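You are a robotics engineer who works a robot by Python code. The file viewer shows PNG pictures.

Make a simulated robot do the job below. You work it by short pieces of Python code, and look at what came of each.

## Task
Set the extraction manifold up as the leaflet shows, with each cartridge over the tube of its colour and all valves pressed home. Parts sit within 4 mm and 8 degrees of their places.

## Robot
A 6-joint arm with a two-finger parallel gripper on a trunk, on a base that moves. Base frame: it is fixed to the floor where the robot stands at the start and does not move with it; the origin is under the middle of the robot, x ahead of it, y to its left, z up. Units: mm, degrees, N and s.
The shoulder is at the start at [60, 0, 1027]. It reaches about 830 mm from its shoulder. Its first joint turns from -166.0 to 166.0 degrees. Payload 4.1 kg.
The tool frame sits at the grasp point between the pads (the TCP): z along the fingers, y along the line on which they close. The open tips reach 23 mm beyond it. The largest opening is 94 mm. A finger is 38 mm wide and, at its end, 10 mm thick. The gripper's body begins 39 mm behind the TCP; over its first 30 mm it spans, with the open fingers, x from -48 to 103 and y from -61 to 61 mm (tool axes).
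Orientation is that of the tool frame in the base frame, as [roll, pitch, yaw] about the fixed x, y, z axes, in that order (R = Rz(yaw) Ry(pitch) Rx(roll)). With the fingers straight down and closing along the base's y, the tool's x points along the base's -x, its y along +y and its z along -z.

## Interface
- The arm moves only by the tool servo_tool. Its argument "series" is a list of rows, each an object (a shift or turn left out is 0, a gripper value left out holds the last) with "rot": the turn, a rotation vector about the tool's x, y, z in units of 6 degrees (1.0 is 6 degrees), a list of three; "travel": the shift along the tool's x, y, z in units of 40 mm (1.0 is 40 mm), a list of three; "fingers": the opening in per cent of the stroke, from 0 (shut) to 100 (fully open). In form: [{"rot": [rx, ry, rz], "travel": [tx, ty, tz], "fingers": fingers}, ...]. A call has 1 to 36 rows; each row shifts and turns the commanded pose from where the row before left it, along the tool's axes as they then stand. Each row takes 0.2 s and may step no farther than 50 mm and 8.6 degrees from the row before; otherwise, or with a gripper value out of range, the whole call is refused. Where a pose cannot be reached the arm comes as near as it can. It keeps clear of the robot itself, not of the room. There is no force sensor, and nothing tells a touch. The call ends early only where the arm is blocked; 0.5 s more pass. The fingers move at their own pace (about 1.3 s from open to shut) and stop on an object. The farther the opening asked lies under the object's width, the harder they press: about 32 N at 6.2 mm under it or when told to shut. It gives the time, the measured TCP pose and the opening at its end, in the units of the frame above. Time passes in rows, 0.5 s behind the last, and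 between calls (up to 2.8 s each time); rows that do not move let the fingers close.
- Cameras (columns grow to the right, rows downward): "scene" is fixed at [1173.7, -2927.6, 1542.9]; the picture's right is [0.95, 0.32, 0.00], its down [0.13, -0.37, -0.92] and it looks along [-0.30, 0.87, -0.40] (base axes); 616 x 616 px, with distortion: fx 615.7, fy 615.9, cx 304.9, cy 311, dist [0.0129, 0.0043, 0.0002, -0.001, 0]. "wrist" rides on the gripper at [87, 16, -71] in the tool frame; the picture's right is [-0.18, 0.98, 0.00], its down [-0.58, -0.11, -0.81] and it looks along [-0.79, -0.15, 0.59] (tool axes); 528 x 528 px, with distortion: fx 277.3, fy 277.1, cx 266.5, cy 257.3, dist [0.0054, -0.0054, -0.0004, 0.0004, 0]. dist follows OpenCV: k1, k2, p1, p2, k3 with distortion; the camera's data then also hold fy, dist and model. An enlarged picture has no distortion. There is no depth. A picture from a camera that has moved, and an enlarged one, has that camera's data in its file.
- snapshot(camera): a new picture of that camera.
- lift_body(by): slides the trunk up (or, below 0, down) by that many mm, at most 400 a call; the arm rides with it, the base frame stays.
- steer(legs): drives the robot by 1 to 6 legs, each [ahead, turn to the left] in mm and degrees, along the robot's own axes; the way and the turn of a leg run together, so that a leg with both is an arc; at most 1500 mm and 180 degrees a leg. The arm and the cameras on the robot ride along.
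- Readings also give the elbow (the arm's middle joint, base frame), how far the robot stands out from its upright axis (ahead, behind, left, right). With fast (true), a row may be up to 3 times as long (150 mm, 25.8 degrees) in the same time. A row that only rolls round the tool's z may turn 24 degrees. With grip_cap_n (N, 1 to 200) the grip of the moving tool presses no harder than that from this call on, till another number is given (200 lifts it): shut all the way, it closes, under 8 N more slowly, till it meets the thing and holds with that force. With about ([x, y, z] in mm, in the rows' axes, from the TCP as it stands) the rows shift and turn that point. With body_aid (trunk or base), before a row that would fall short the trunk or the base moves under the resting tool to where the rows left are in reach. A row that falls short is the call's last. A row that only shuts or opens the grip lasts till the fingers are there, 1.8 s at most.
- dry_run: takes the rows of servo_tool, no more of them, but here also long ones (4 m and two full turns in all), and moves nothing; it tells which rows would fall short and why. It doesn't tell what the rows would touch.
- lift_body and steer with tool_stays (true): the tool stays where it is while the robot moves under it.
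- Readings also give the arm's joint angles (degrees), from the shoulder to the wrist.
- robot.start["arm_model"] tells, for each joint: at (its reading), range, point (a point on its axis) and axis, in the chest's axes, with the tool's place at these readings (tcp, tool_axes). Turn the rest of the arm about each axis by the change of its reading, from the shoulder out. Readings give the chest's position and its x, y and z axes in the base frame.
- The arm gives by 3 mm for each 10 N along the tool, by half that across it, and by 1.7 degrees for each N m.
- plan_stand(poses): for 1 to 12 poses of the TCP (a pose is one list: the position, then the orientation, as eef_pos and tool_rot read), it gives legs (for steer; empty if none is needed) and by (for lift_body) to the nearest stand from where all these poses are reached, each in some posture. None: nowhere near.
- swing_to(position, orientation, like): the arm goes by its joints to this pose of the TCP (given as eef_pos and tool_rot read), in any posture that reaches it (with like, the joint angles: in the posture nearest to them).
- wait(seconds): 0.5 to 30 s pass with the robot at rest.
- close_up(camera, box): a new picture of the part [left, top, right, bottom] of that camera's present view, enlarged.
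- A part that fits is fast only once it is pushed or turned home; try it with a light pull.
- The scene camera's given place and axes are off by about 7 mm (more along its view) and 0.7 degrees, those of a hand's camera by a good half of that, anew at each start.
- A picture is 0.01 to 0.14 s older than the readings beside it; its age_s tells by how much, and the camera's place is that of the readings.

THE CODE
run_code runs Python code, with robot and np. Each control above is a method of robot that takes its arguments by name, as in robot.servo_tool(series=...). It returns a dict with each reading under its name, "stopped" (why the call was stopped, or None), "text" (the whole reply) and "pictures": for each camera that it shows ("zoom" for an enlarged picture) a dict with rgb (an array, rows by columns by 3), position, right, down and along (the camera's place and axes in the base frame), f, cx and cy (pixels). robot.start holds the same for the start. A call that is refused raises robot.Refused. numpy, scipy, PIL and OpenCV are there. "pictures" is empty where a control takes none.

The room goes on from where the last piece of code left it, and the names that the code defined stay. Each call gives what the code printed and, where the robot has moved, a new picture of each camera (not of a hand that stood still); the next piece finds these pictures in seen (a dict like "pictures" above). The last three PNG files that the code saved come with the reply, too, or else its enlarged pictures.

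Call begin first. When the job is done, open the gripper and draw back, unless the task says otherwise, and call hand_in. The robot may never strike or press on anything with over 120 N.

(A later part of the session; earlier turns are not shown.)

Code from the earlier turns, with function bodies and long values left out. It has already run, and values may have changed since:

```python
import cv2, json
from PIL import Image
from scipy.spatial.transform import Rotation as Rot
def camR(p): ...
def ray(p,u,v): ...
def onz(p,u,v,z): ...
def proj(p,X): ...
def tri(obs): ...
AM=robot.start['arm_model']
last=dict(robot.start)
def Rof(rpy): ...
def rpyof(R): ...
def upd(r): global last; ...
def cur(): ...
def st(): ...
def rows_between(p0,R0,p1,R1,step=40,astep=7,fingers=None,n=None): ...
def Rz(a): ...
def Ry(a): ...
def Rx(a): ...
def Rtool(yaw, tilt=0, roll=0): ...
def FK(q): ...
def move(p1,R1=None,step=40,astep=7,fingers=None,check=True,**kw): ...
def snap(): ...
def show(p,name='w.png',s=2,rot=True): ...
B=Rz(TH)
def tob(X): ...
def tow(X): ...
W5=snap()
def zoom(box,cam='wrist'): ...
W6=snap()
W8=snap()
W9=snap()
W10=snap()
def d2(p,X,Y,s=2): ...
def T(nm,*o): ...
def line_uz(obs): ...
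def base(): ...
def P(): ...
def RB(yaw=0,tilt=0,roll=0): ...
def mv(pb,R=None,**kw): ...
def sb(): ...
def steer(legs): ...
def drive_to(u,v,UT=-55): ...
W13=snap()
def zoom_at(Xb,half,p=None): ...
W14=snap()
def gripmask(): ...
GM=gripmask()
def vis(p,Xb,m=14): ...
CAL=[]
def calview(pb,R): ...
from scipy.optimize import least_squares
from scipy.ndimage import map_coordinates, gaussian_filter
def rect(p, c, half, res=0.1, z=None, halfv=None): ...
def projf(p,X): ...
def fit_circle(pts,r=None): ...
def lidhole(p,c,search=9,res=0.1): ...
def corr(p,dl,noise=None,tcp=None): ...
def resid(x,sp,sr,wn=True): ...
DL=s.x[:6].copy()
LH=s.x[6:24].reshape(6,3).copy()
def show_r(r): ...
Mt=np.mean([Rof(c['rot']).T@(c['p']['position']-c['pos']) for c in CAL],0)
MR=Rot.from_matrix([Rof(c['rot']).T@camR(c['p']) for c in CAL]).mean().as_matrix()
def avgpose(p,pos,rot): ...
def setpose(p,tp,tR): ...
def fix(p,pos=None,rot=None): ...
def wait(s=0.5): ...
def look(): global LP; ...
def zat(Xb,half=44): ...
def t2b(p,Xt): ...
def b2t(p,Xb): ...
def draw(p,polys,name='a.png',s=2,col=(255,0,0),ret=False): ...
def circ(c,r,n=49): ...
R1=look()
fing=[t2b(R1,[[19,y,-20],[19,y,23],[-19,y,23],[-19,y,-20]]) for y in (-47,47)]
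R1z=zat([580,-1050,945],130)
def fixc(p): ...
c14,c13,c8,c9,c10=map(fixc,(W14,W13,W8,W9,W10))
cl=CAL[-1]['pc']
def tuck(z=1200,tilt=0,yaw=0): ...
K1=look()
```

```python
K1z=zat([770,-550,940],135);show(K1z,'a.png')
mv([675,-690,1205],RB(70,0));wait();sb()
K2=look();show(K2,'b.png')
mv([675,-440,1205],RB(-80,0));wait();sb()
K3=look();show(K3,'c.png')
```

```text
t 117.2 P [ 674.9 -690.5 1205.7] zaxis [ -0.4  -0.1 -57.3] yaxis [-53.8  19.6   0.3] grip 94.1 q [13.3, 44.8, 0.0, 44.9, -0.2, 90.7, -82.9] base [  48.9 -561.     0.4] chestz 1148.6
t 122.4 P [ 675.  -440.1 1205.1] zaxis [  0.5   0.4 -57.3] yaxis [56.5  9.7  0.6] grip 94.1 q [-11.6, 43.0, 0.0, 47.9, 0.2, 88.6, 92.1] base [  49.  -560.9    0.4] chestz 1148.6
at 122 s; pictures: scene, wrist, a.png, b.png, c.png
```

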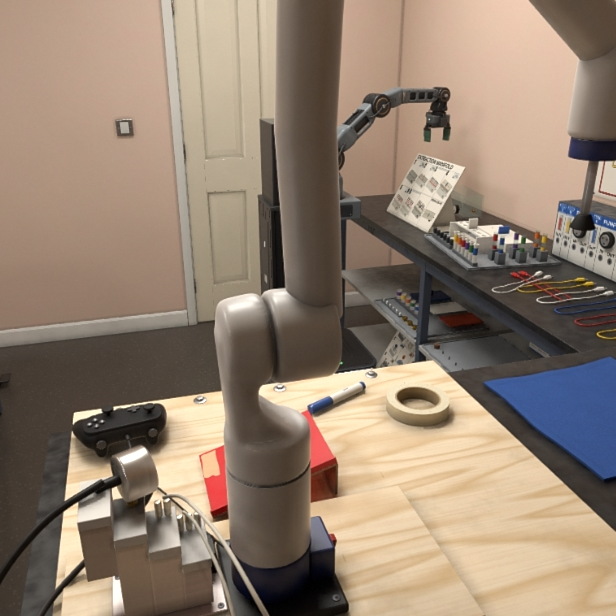

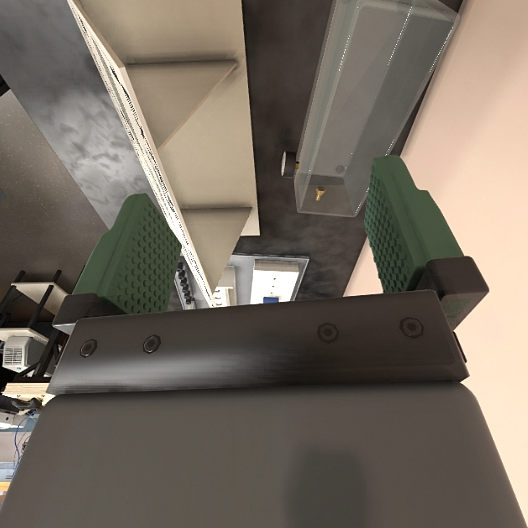

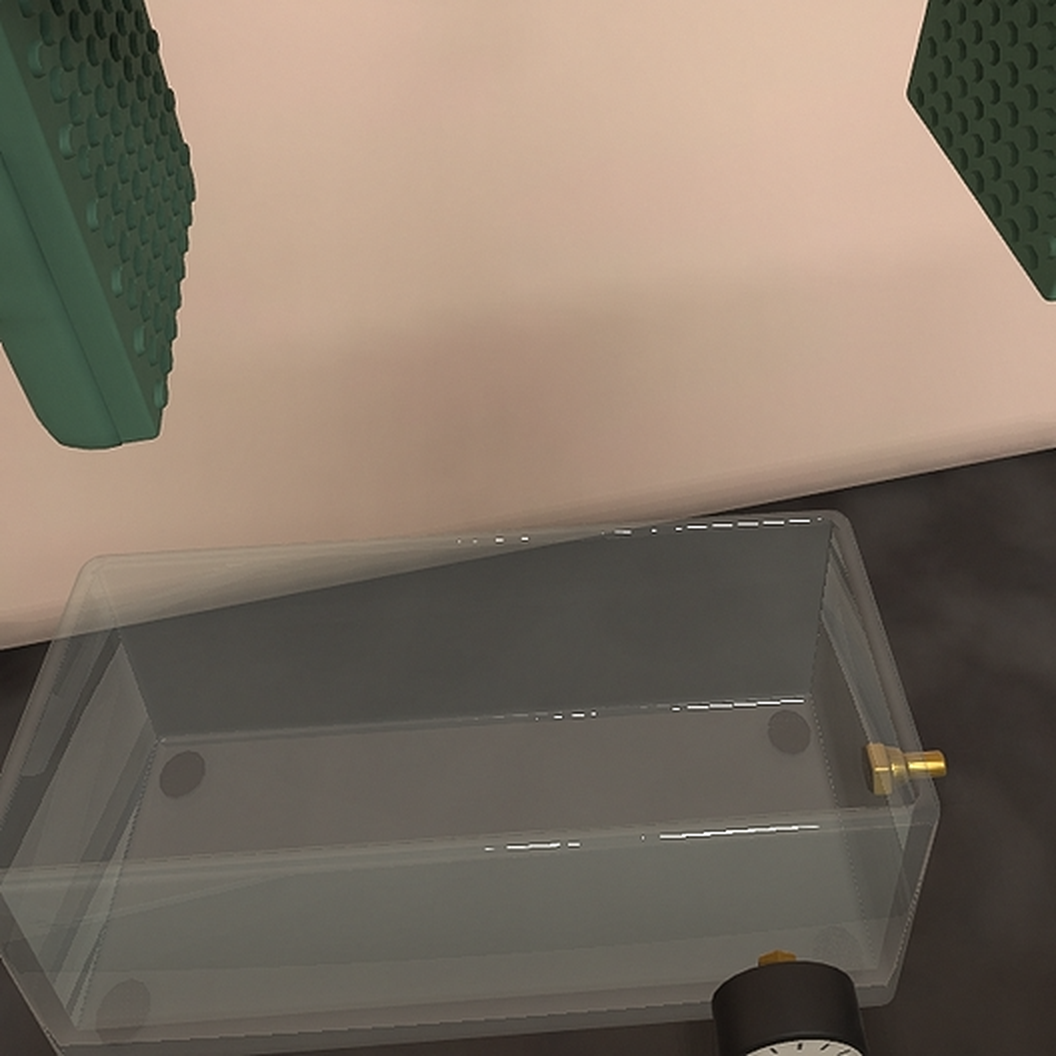

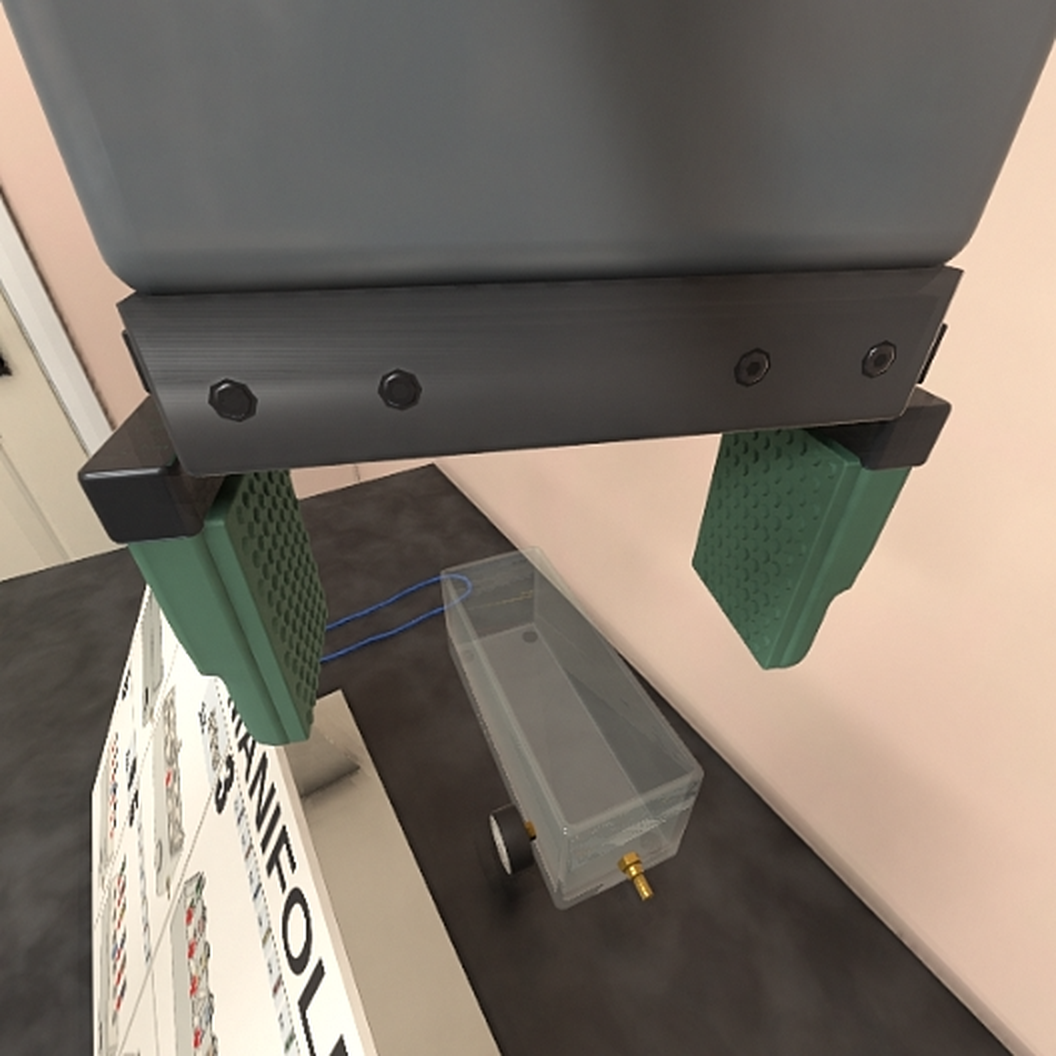

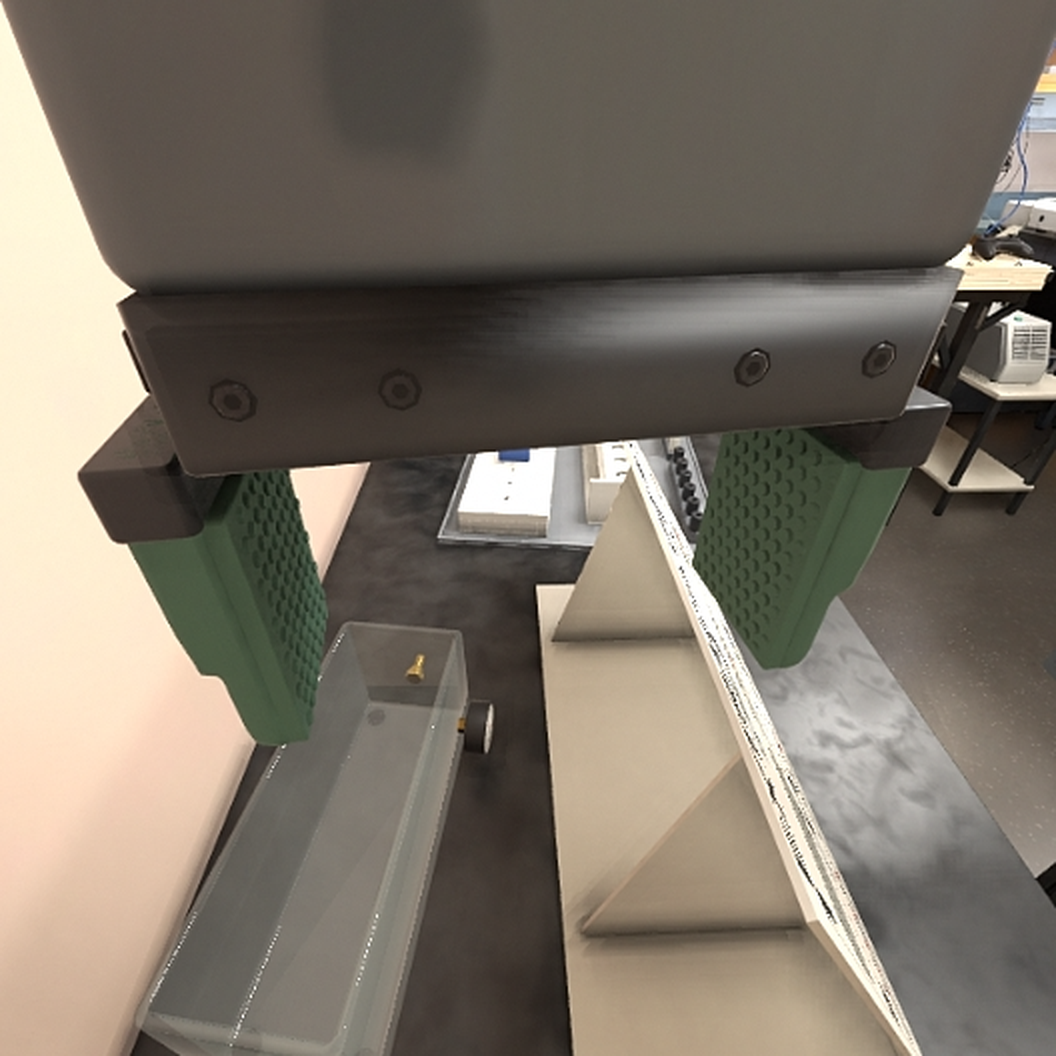

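```python
a=T('rim BL',(K1,271,800),(K2,540,545),(K3,132,1025))
b=T('rim BR',(K1,659,775),(K2,705,770),(K3,343,620))
c=T('rim FR',(K1,711,935),(K2,567,836),(K3,462,631))
d=T('rim FL',(K1,204,967),(K2,439,571))
T('foot BL',(K1,321,912),(K2,530,636))
T('foot BR',(K1,631,890),(K3,377,717))
T('leaf TR',(fixc(W5),701,458),(c8,390,565),(c9,387,784),(c10,700,792))
T('leaf TL',(fixc(W6),140,541),(K2,151,585))
line_uz([(K2,270,745),(K2,350,1050),(K3,640,450),(K3,800,880),(c9,200,818),(c10,100,660)])
line_uz([(K2,440,470),(K2,1000,1020),(K1,0,890),(K1,1055,690),(K3,360,490)])
cs=np.array([tob(q) for q in (a,b,c,d)]);print(cs.mean(0),np.linalg.norm(cs-np.roll(cs,1,0),axis=1),np.degrees(np.arctan2(cs[0,0]-cs[1,0],cs[0,1]-cs[1,1])))
def rrect(c,yaw,hu,hv,z,r=0):
    pts=[]
    for k,(su,sv) in enumerate([(1,1),(-1,1),(-1,-1),(1,-1)]):
        for t in (np.linspace(0,np.pi/2,6) if r else [0]):
            a=k*np.pi/2+t;pts.append([su*(hu-r)+r*np.cos(a),sv*(hv-r)+r*np.sin(a),0])
    pts.append(pts[0]);pts=np.array(pts)
    pts=np.vstack([np.linspace(pts[i],pts[i+1],5 if not r else 3) for i in range(len(pts)-1)])
    return pts@Rz(yaw).T+[c[0],c[1],z]
```

```text
rim BL [ 849.7 -417.7  961.7] [0.6 0.7 1. ]
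rim BR [ 816.7 -663.2  965.7] [1.3 0.6 0.9]
rim FR [ 723.3 -652.8  963.8] [1.6 0.4 1.4]
rim FL [ 754.9 -406.2  963.8] [2.3 2.3]
foot BL [ 832.8 -431.4  860.7] [0.1 0.1]
foot BR [ 805.4 -649.3  859.2] [1.4 1.4]
leaf TR [ 616.  -819.8 1123.8] [0.5 1.3 0.9 1. ]
leaf TL [ 557.6 -455.7 1123.5] [47.9 47.9]
[ 609.6 1128.1] [ 1.3  2.3 -1.3 -1.3  1.3 -2.7]
[883.3 889.2] [-10.6  10.   -9.    4.8   4.8]
[ 786.2 -535.   963.8] [ 95.6 247.7  94.  248.6] 7.654554823664504
at 122 s; pictures: none, as the robot has not moved
```

```python
AX=[np.array(a)/max(np.linalg.norm(a),1e-9) for a in AM['axis']];PT=[np.array(p) for p in AM['point']]
def chain(q):
    Ts=[];T=np.eye(4)
    for i in range(7):
        if i!=2:
            R=Rot.from_rotvec(AX[i]*(q[i]-AM['at'][i]),degrees=True).as_matrix()
            M=np.eye(4);M[:3,:3]=R;M[:3,3]=PT[i]-R@PT[i];T=T@M
        Ts.append(T)
    return Ts
def ap(T,p): return T[:3,:3]@p+T[:3,3]
TA=Rot.from_matrix(np.array(AM['tool_axes']).T).as_matrix();TCP0=np.array(AM['tcp'])
def chest():
    u,v,h=base();return np.array([u,v,last['chest position'][2]]),h
def ik(pb,R,ch=None,q0=None):
    c,h=ch or chest();Rc=Rz(h)
    pt=Rc.T@(np.array(pb,float)-c);Rt=Rc.T@B.T@R
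    q0=np.array(q0 if q0 is not None else [0,40,0,70,0,50,0.]);idx=[0,1,3,4,5,6]
    def f(x):
        q=np.zeros(7);q[idx]=x;T=chain(q)[-1]
        return np.r_[ap(T,TCP0)-pt,Rot.from_matrix(T[:3,:3]@TA@Rt.T).as_rotvec()*200]
    lo=np.array([AM['range'][i][0] for i in idx]);hi=np.array([AM['range'][i][1] for i in idx]);lo[2]=13
    s=least_squares(f,np.clip(q0[idx],lo+.1,hi-.1),bounds=(lo,hi),xtol=1e-5,ftol=1e-5);q=np.zeros(7);q[idx]=s.x
    return q,np.linalg.norm(s.fun)
def leafdist(X):
    X=np.atleast_2d(X);a=np.array([470,860.]);b=np.array([616,1125.]);d=b-a
    t=np.clip(((X[:,[0,2]]-a)@d)/(d@d),0,1);e=np.linalg.norm(X[:,[0,2]]-a-t[:,None]*d,axis=1)
    ev=np.maximum(0,np.maximum(X[:,1]+395,-825-X[:,1]));return np.hypot(e,ev)
def clear(pb,R,ch=None,q0=None):
    ch=ch or chest();q,e=ik(pb,R,ch,q0);Ts=chain(q);c,h=ch;W=lambda p:Rz(h)@p+c
    w=W(ap(Ts[4],PT[5]));f0=W(ap(Ts[3],PT[4]));Rb=B.T@R;pb=np.array(pb,float)
    fore=leafdist(np.linspace(f0,w,30)).min()-40
    hand=leafdist(np.linspace(w,pb-Rb[:,2]*70,12)).min()-48
    camc=leafdist(np.vstack([pb+Rb@[98,18,-79],pb+Rb@[70,12,-90]])).min()-23
    return dict(q=np.round(q),err=round(e,1),fore=round(fore),hand=round(hand),cam=round(camc))
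TK=np.array([786.2,-535.]);TY=-7.65
def tk(s,z,du=0): return np.r_[TK+Rz(TY)[:2,:2]@[du,s],z]
for cz in (1148,1160):
  for tilt in (16,20,24):
    for s_ in (96,0,-96):
        print(cz,tilt,s_,[ (z,)+tuple(v for k,v in clear(tk(s_,z),RB(TY,tilt),(np.array([50,-490,cz]),0)).items() if k!='q') for z in (965,1000,1080,1150)],ik(tk(s_,965),RB(TY,tilt),(np.array([50,-490,cz]),0))[0])
```

```text
1148 16 96 [(965, np.float64(0.0), 9, 87, 92), (1000, np.float64(0.0), 36, 94, 75), (1080, np.float64(0.0), 88, 116, 48), (1150, np.float64(9.5), 131, 140, 79)] [-5.1 74.2  0.  32.6 -4.1 57.6 14.4]
1148 16 0 [(965, np.float64(0.0), 16, 74, 81), (1000, np.float64(0.0), 42, 82, 64), (1080, np.float64(0.0), 103, 103, 35), (1150, np.float64(0.0), 141, 129, 71)] [ 3.5 68.4  0.  43.9 -1.4 51.8  4.9]
1148 16 -96 [(965, np.float64(0.0), 11, 62, 70), (1000, np.float64(0.0), 39, 69, 53), (1080, np.float64(0.0), 101, 91, 22), (1150, np.float64(0.0), 140, 118, 63)] [12.3 68.5  0.  43.6  1.6 51.9 -5.4]
1148 20 96 [(965, np.float64(0.0), 12, 75, 94), (1000, np.float64(0.0), 38, 82, 77), (1080, np.float64(0.0), 98, 109, 44), (1150, np.float64(0.5), 130, 135, 71)] [-5.3 69.7  0.  42.  -5.8 48.9 16. ]
1148 20 0 [(965, np.float64(0.0), 14, 62, 82), (1000, np.float64(0.0), 41, 70, 65), (1080, np.float64(0.0), 103, 97, 32), (1150, np.float64(0.0), 155, 124, 62)] [ 3.4 65.2  0.  50.7 -2.1 44.1  5.5]
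1148 20 -96 [(965, np.float64(0.0), 9, 50, 71), (1000, np.float64(0.0), 36, 58, 54), (1080, np.float64(0.0), 101, 85, 19), (1150, np.float64(0.0), 154, 114, 55)] [12.3 65.3  0.  50.5  2.3 44.3 -6.1]
1148 24 96 [(965, np.float64(0.0), 10, 64, 95), (1000, np.float64(0.0), 36, 69, 78), (1080, np.float64(0.0), 99, 101, 43), (1150, np.float64(0.0), 150, 131, 64)] [-5.5 66.6  0.  48.9 -8.1 41.4 18.1]
1148 24 0 [(965, np.float64(0.0), 10, 51, 84), (1000, np.float64(0.0), 36, 57, 67), (1080, np.float64(0.0), 100, 90, 31), (1150, np.float64(0.0), 157, 120, 54)] [ 3.3 62.7  0.  56.4 -2.9 37.   6.3]
1148 24 -96 [(965, np.float64(0.0), 4, 38, 73), (1000, np.float64(0.0), 31, 46, 56), (1080, np.float64(0.0), 97, 78, 18), (1150, np.float64(0.0), 155, 109, 46)] [12.4 62.8  0.  56.2  3.2 37.1 -6.9]
1160 16 96 [(965, np.float64(0.0), 11, 87, 92), (1000, np.float64(0.0), 38, 94, 75), (1080, np.float64(0.0), 94, 116, 48), (1150, np.float64(7.3), 134, 140, 79)] [-5.1 75.5  0.  32.3 -4.2 56.7 14.5]
1160 16 0 [(965, np.float64(0.0), 18, 74, 81), (1000, np.float64(0.0), 45, 82, 64), (1080, np.float64(0.0), 106, 103, 35), (1150, np.float64(0.0), 151, 129, 71)] [ 3.5 69.6  0.  43.6 -1.5 50.8  4.9]
1160 16 -96 [(965, np.float64(0.0), 13, 62, 70), (1000, np.float64(0.0), 40, 69, 53), (1080, np.float64(0.0), 104, 91, 22), (1150, np.float64(0.0), 150, 118, 63)] [12.3 69.7  0.  43.4  1.6 50.9 -5.5]
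1160 20 96 [(965, np.float64(0.0), 13, 75, 94), (1000, np.float64(0.0), 40, 82, 77), (1080, np.float64(0.0), 102, 109, 44), (1150, np.float64(0.0), 144, 135, 71)] [-5.3 70.9  0.  41.7 -5.9 48.  16.2]
1160 20 0 [(965, np.float64(0.0), 16, 62, 82), (1000, np.float64(0.0), 42, 70, 65), (1080, np.float64(0.0), 106, 97, 32), (1150, np.float64(0.0), 159, 124, 62)] [ 3.4 66.4  0.  50.5 -2.1 43.1  5.5]
1160 20 -96 [(965, np.float64(0.0), 10, 50, 71), (1000, np.float64(0.0), 38, 58, 54), (1080, np.float64(0.0), 103, 85, 19), (1150, np.float64(0.0), 158, 114, 55)] [12.3 66.5  0.  50.3  2.3 43.3 -6.1]
1160 24 96 [(965, np.float64(0.0), 11, 64, 95), (1000, np.float64(0.0), 38, 69, 78), (1080, np.float64(0.0), 101, 101, 43), (1150, np.float64(0.0), 154, 131, 64)] [-5.5 67.8  0.  48.6 -8.2 40.4 18.3]
1160 24 0 [(965, np.float64(0.0), 11, 51, 84), (1000, np.float64(0.0), 38, 57, 67), (1080, np.float64(0.0), 102, 90, 31), (1150, np.float64(0.0), 159, 120, 54)] [ 3.3 64.   0.  56.2 -3.  36.   6.3]
1160 24 -96 [(965, np.float64(0.0), 5, 38, 73), (1000, np.float64(0.0), 32, 46, 56), (1080, np.float64(0.0), 98, 78, 18), (1150, np.float64(0.0), 157, 109, 46)] [12.4 64.1  0.  56.   3.3 36.1 -7. ]
at 122 s; pictures: none, as the robot has not moved
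```

```python
def pathcheck(pb,R,n=6):
    p0,R0=cur();p0=tob(p0);out=[];q=np.array(last['joint angles'],float)
    rv=Rot.from_matrix(R0.T@R).as_rotvec()
    for t in np.linspace(0,1,n+1)[1:]:
        c=clear(p0+(np.array(pb)-p0)*t,R0@Rot.from_rotvec(rv*t).as_matrix(),q0=q);q=c['q'];out.append([c['err'],c['fore'],c['hand'],c['cam']])
    out=np.array(out);return out[:,0].max(),out[:,1:].min(0)
def smv(pb,R=None,mn=8,**kw):
    R=cur()[1] if R is None else R
    e,c=pathcheck(pb,R)
    if e>1 or c.min()<mn: raise RuntimeError(f'unsafe path {e} {c}')
    r=mv(pb,R,**kw)
    if r is None or r.get('stopped'): raise RuntimeError('move failed')
    return r
smv([690,-535,1215],RB(TY,20))
upd(robot.lift_body(by=10));
smv(tk(0,1165),RB(TY,20));smv(tk(0,1080),step=25);wait();sb()
K4=look();show(K4,'a.png')
smv(tk(0,1020),step=20);wait();sb();print(clear(P(),cur()[1]))
K5=look();show(K5,'b.png')
z=zoom([400,110,500,210],'scene');show(z,'c.png',2,False)
```

```text
t 128.4 P [ 787.2 -534.3 1081.5] zaxis [ 19.4  -2.7 -53.8] yaxis [ 7.3 56.8 -0.2] grip 94.1 q [-2.8, 57.9, 0.0, 45.4, -4.5, 57.1, 12.4] base [  48.3 -561.5    0.4] chestz 1155.6
t 130.2 P [ 784.9 -534.2 1017.8] zaxis [ 19.4  -2.7 -53.8] yaxis [ 7.3 56.8 -0.2] grip 94.1 q [-2.8, 61.5, 0.0, 49.6, -5.0, 49.4, 13.1] base [  48.3 -561.5    0.4] chestz 1155.6
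{'q': array([-3., 61.,  0., 50., -5., 49., 13.]), 'err': np.float64(0.0), 'fore': 55, 'hand': 75, 'cam': 56}
at 130 s; pictures: scene, wrist, a.png, b.png, c.png
```

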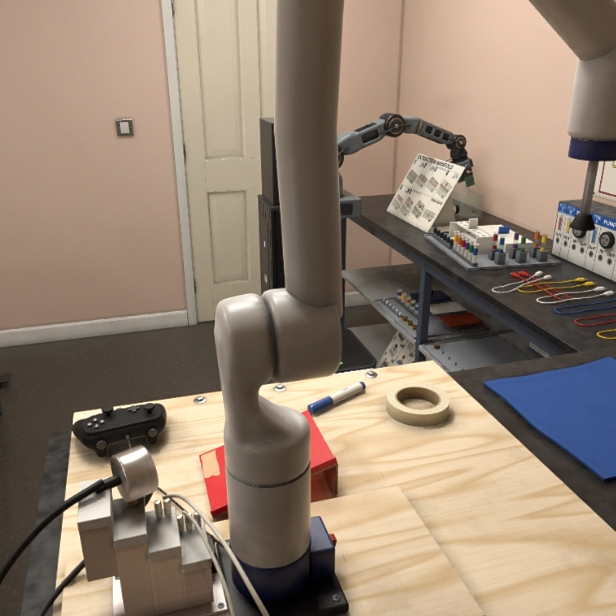

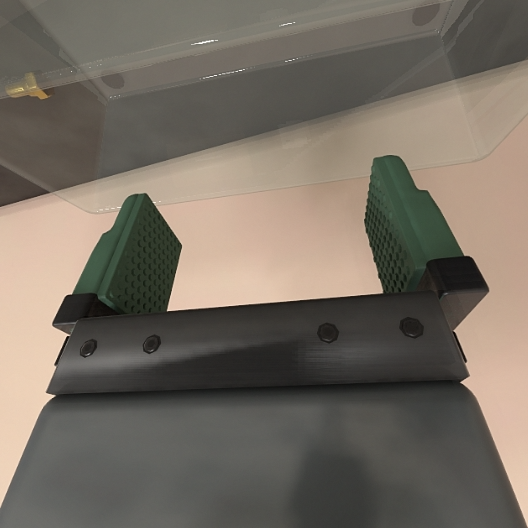

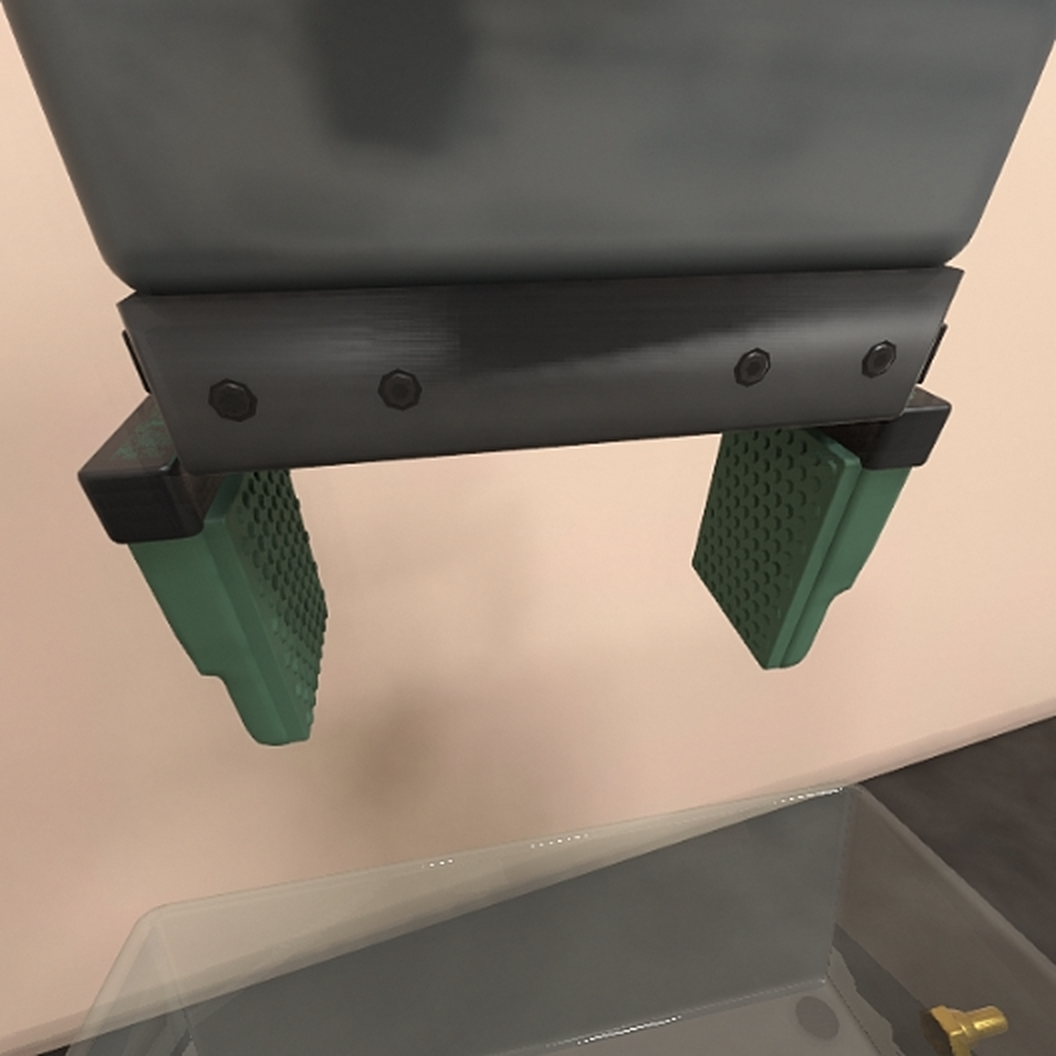

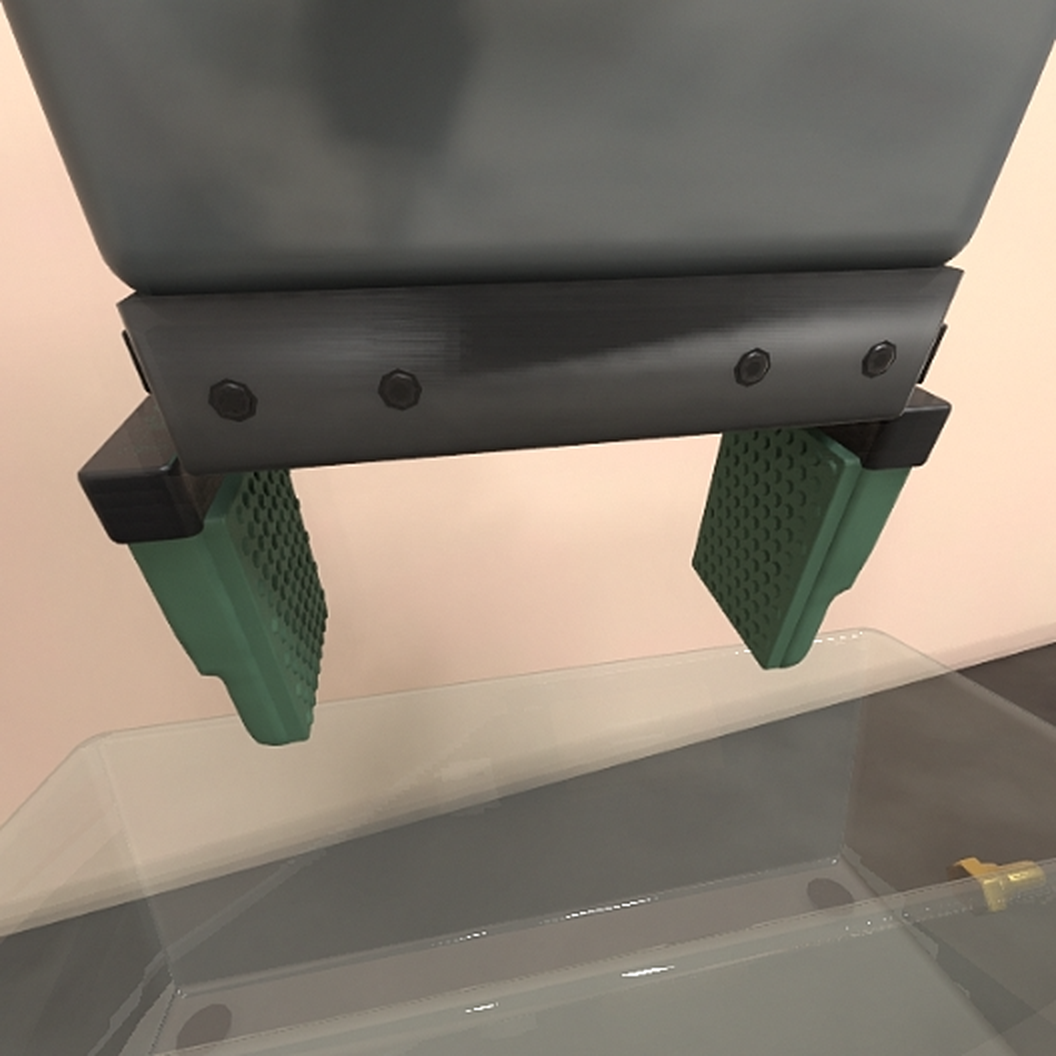

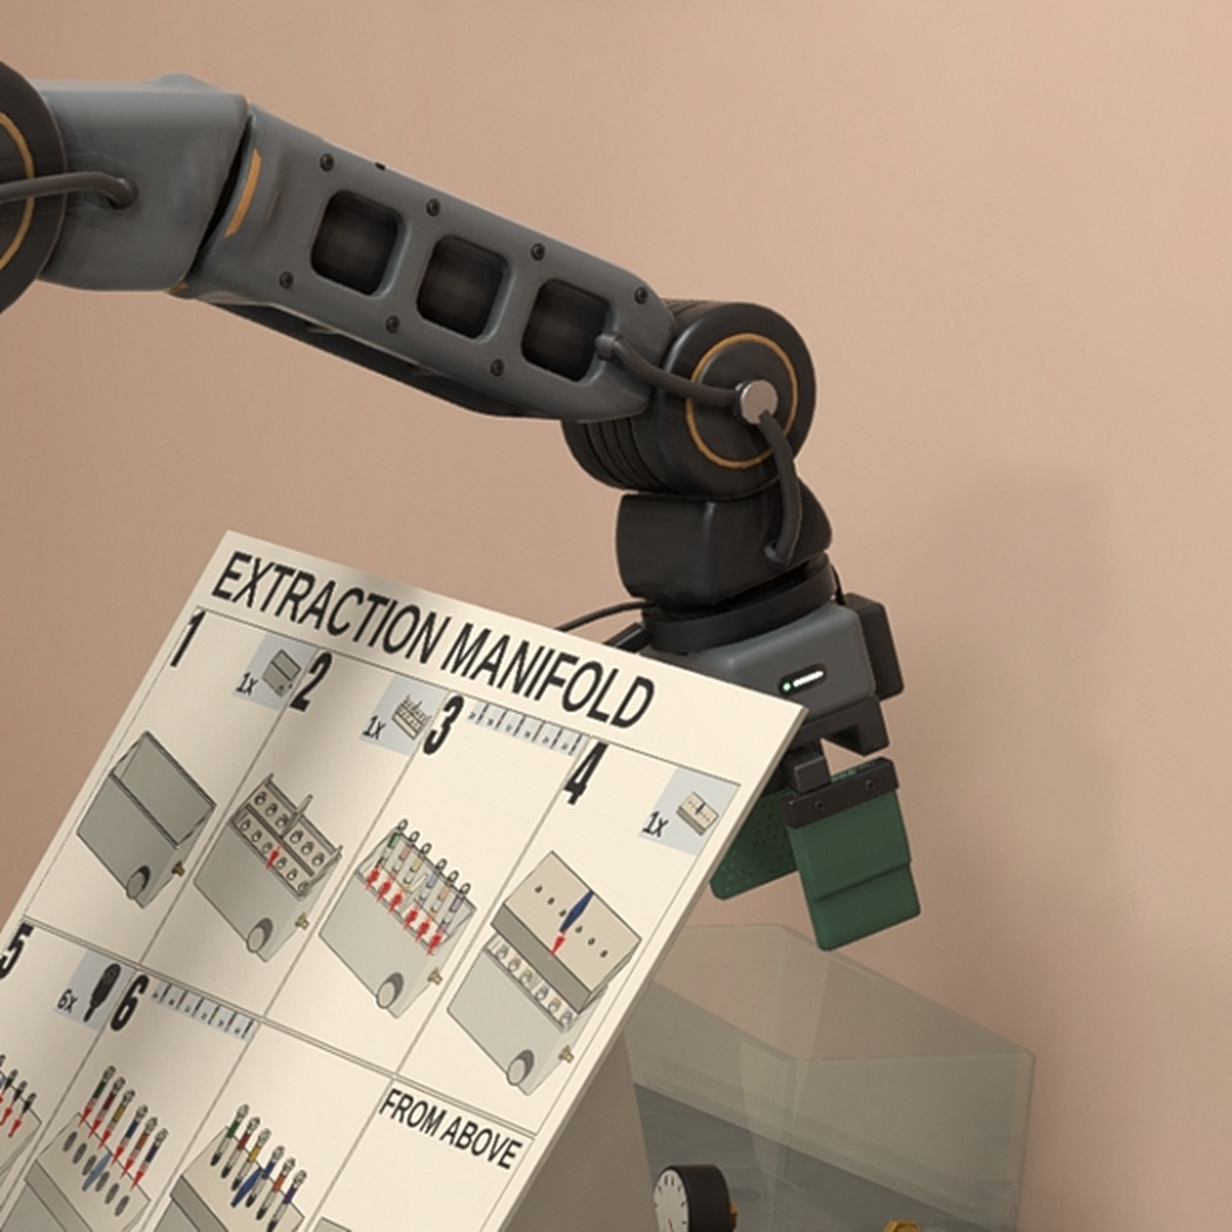

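```python
smv(tk(0,1120),step=25);smv(tk(0,1150,-30),RB(TY,8));wait();sb();K6=look();K6z=zat(tk(0,950),190)
def tankpolys(c,yaw,hu,hv,zt,zb=861):
    return [rrect(c,yaw,hu,hv,zt,4),(rrect(c,yaw,hu,hv,zb,4),(0,255,0))]
pl=tankpolys(TK,TY,48,125,964)
draw(K1z,pl,'a.png');draw(K6,pl,'b.png');draw(K4,pl,'c.png')
```

```text
t 132.9 P [ 756.1 -531.4 1149.1] zaxis [  7.7  -0.8 -56.8] yaxis [ 7.5 56.8  0.2] grip 94.1 q [-2.5, 59.6, 0.0, 29.3, -1.2, 83.4, 10.4] base [  48.5 -561.1    0.4] chestz 1154.9
at 133 s; pictures: scene, wrist, a.png, b.png, c.png
```

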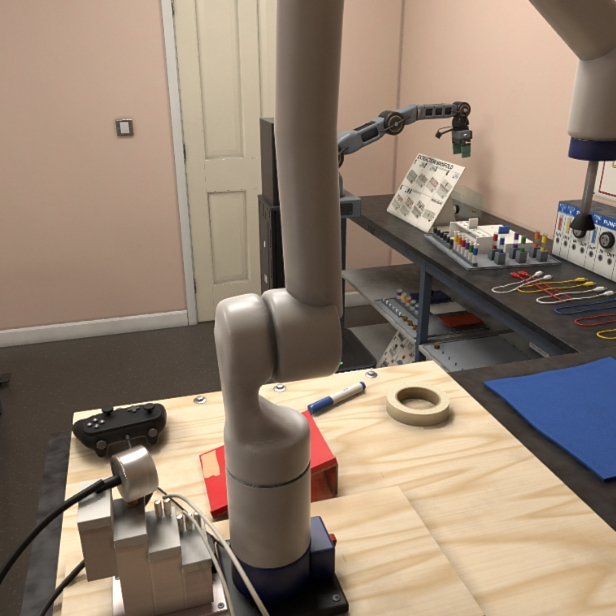

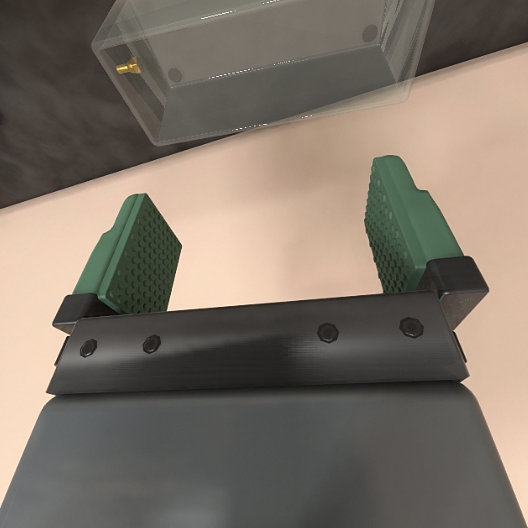

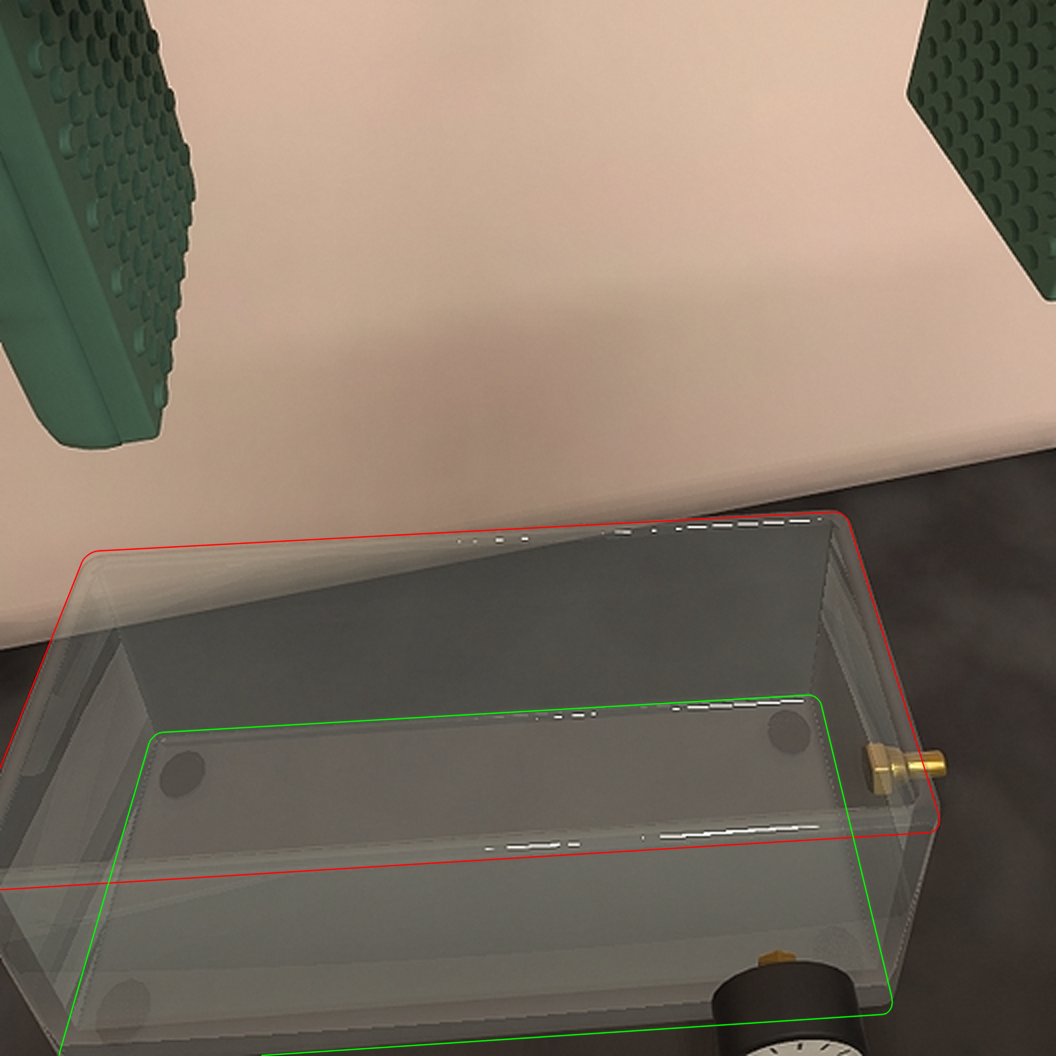

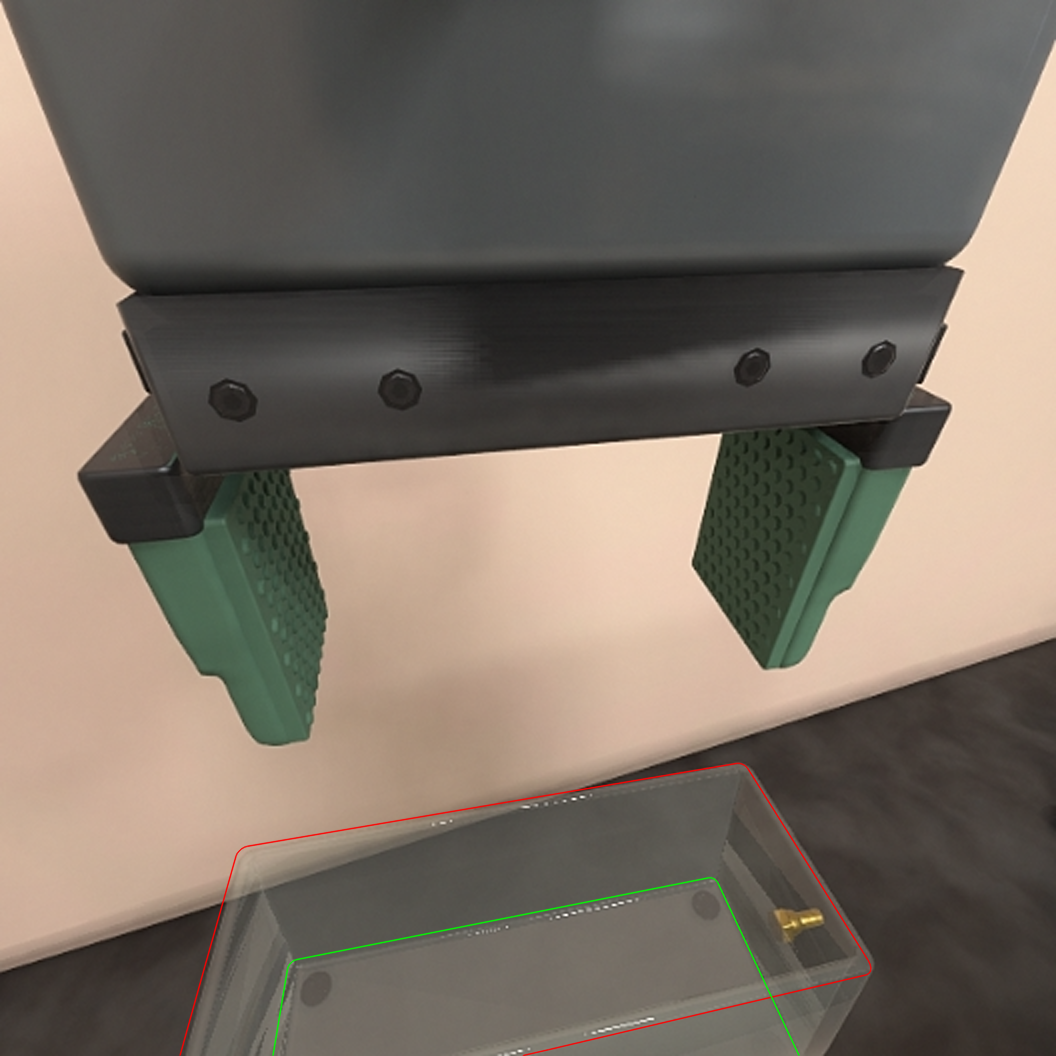

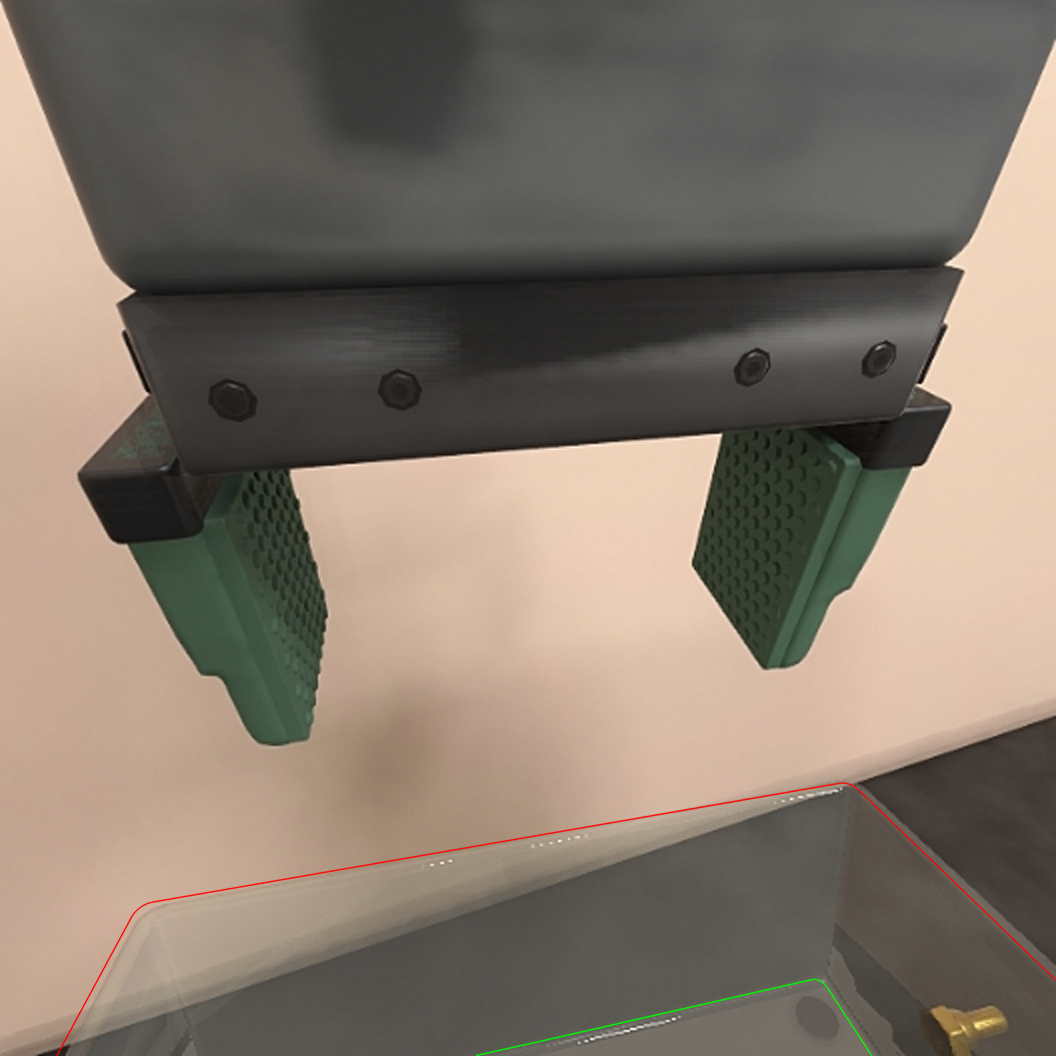

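```python
from scipy.spatial import ConvexHull
def hull2d(p,X):
    uv=projf(p,tow(X));h=ConvexHull(uv);return uv[h.vertices],h.equations
def edgepts(p,X,rad=5,thr=2.5,mask=None,step=4,mode='outer',sig=0.7):
    V,_=hull2d(p,X);img=p['rgb'].astype(float);img=np.stack([gaussian_filter(img[...,k],sig) for k in range(3)],-1)
    out=[];ts=np.arange(-rad,rad+.01,.25)
    L=np.r_[0,np.cumsum(np.linalg.norm(np.roll(V,-1,0)-V,axis=1))]
    for s in np.arange(0,L[-1],step):
        i=np.searchsorted(L,s,'right')-1;a=V[i];b=V[(i+1)%len(V)];d=(b-a)/np.linalg.norm(b-a);q=a+d*(s-L[i]);n=np.array([d[1],-d[0]])
        if not(rad+1<q[0]<526-rad and rad+1<q[1]<526-rad): continue
        if mask is not None and mask[int(q[1]),int(q[0])]: continue
        pr=0
        for o in (-1,0,1):
            xy=q+o*d+ts[:,None]*n;pr=pr+np.stack([map_coordinates(img[...,k],[xy[:,1],xy[:,0]],order=1,mode='nearest') for k in range(3)],1)/3
        g=np.linalg.norm(np.gradient(pr,axis=0),axis=1)*4/1.73
        idx=[k for k in range(1,len(g)-1) if g[k]>=g[k-1] and g[k]>g[k+1] and g[k]>max(thr,0.35*g.max())]
        if idx:
            k=idx[-1] if mode=='outer' else max(idx,key=lambda k:g[k])
            out.append(q+ts[k]*n)
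    return np.array(out).reshape(-1,2)
def hullres(p,X,pts):
    if len(pts)==0: return np.zeros(0)
    _,eq=hull2d(p,X);return (pts@eq[:,:2].T+eq[:,2]).max(1)
def tankmodel(x): return np.vstack([rrect(x[:2],x[2],x[3],x[4],x[5],5),rrect(x[:2],x[2],x[3],x[4],x[6],5)])
views=[(K1z,None),(K1,GM),(K2,GM),(K3,GM),(K4,GM),(K5,GM),(K6,GM),(K6z,None)]
x=np.array([*TK,TY,48,125,964,861])
for rad in (5,3,2.5):
    E=[edgepts(p,tankmodel(x),rad,mask=m) for p,m in views]
    s=least_squares(lambda x:np.concatenate([hullres(p,tankmodel(x),e) for (p,m),e in zip(views,E)]),x,loss='cauchy',f_scale=.6);x=s.x
    print(np.round(x,2).tolist(),[len(e) for e in E],[round(float(np.median(hullres(p,tankmodel(x),e))),2) for (p,m),e in zip(views,E)],np.median(abs(s.fun)))
TKX=x.copy()
pl=tankpolys(x[:2],x[2],x[3],x[4],x[5],x[6]);draw(K2,pl,'a.png');draw(K3,pl,'b.png')
im=rect(K1z,[*x[:2],x[5]],70,0.25,halfv=140).astype(float);im=np.clip((im-50)*2.2,0,255).astype(np.uint8);Image.fromarray(im).save('c.png')
```

```text
[784.87, -536.46, -7.11, 48.01, 124.77, 964.85, 866.62] [230, 125, 120, 109, 138, 102, 129, 179] [0.06, 0.39, 0.19, 0.31, -0.01, -0.53, 0.16, 0.04] 0.6119832144964334
[784.88, -536.49, -7.09, 48.04, 124.79, 964.82, 866.73] [231, 130, 119, 106, 142, 105, 130, 182] [0.13, 0.22, 0.22, 0.24, 0.02, -0.5, 0.2, 0.01] 0.5113712977711202
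[784.86, -536.5, -7.1, 48.02, 124.78, 964.84, 866.73] [224, 132, 120, 105, 143, 105, 130, 182] [0.24, 0.26, 0.01, 0.02, 0.03, -0.49, 0.02, -0.02] 0.4960640579396589
at 133 s; pictures: a.png, b.png, c.png
```

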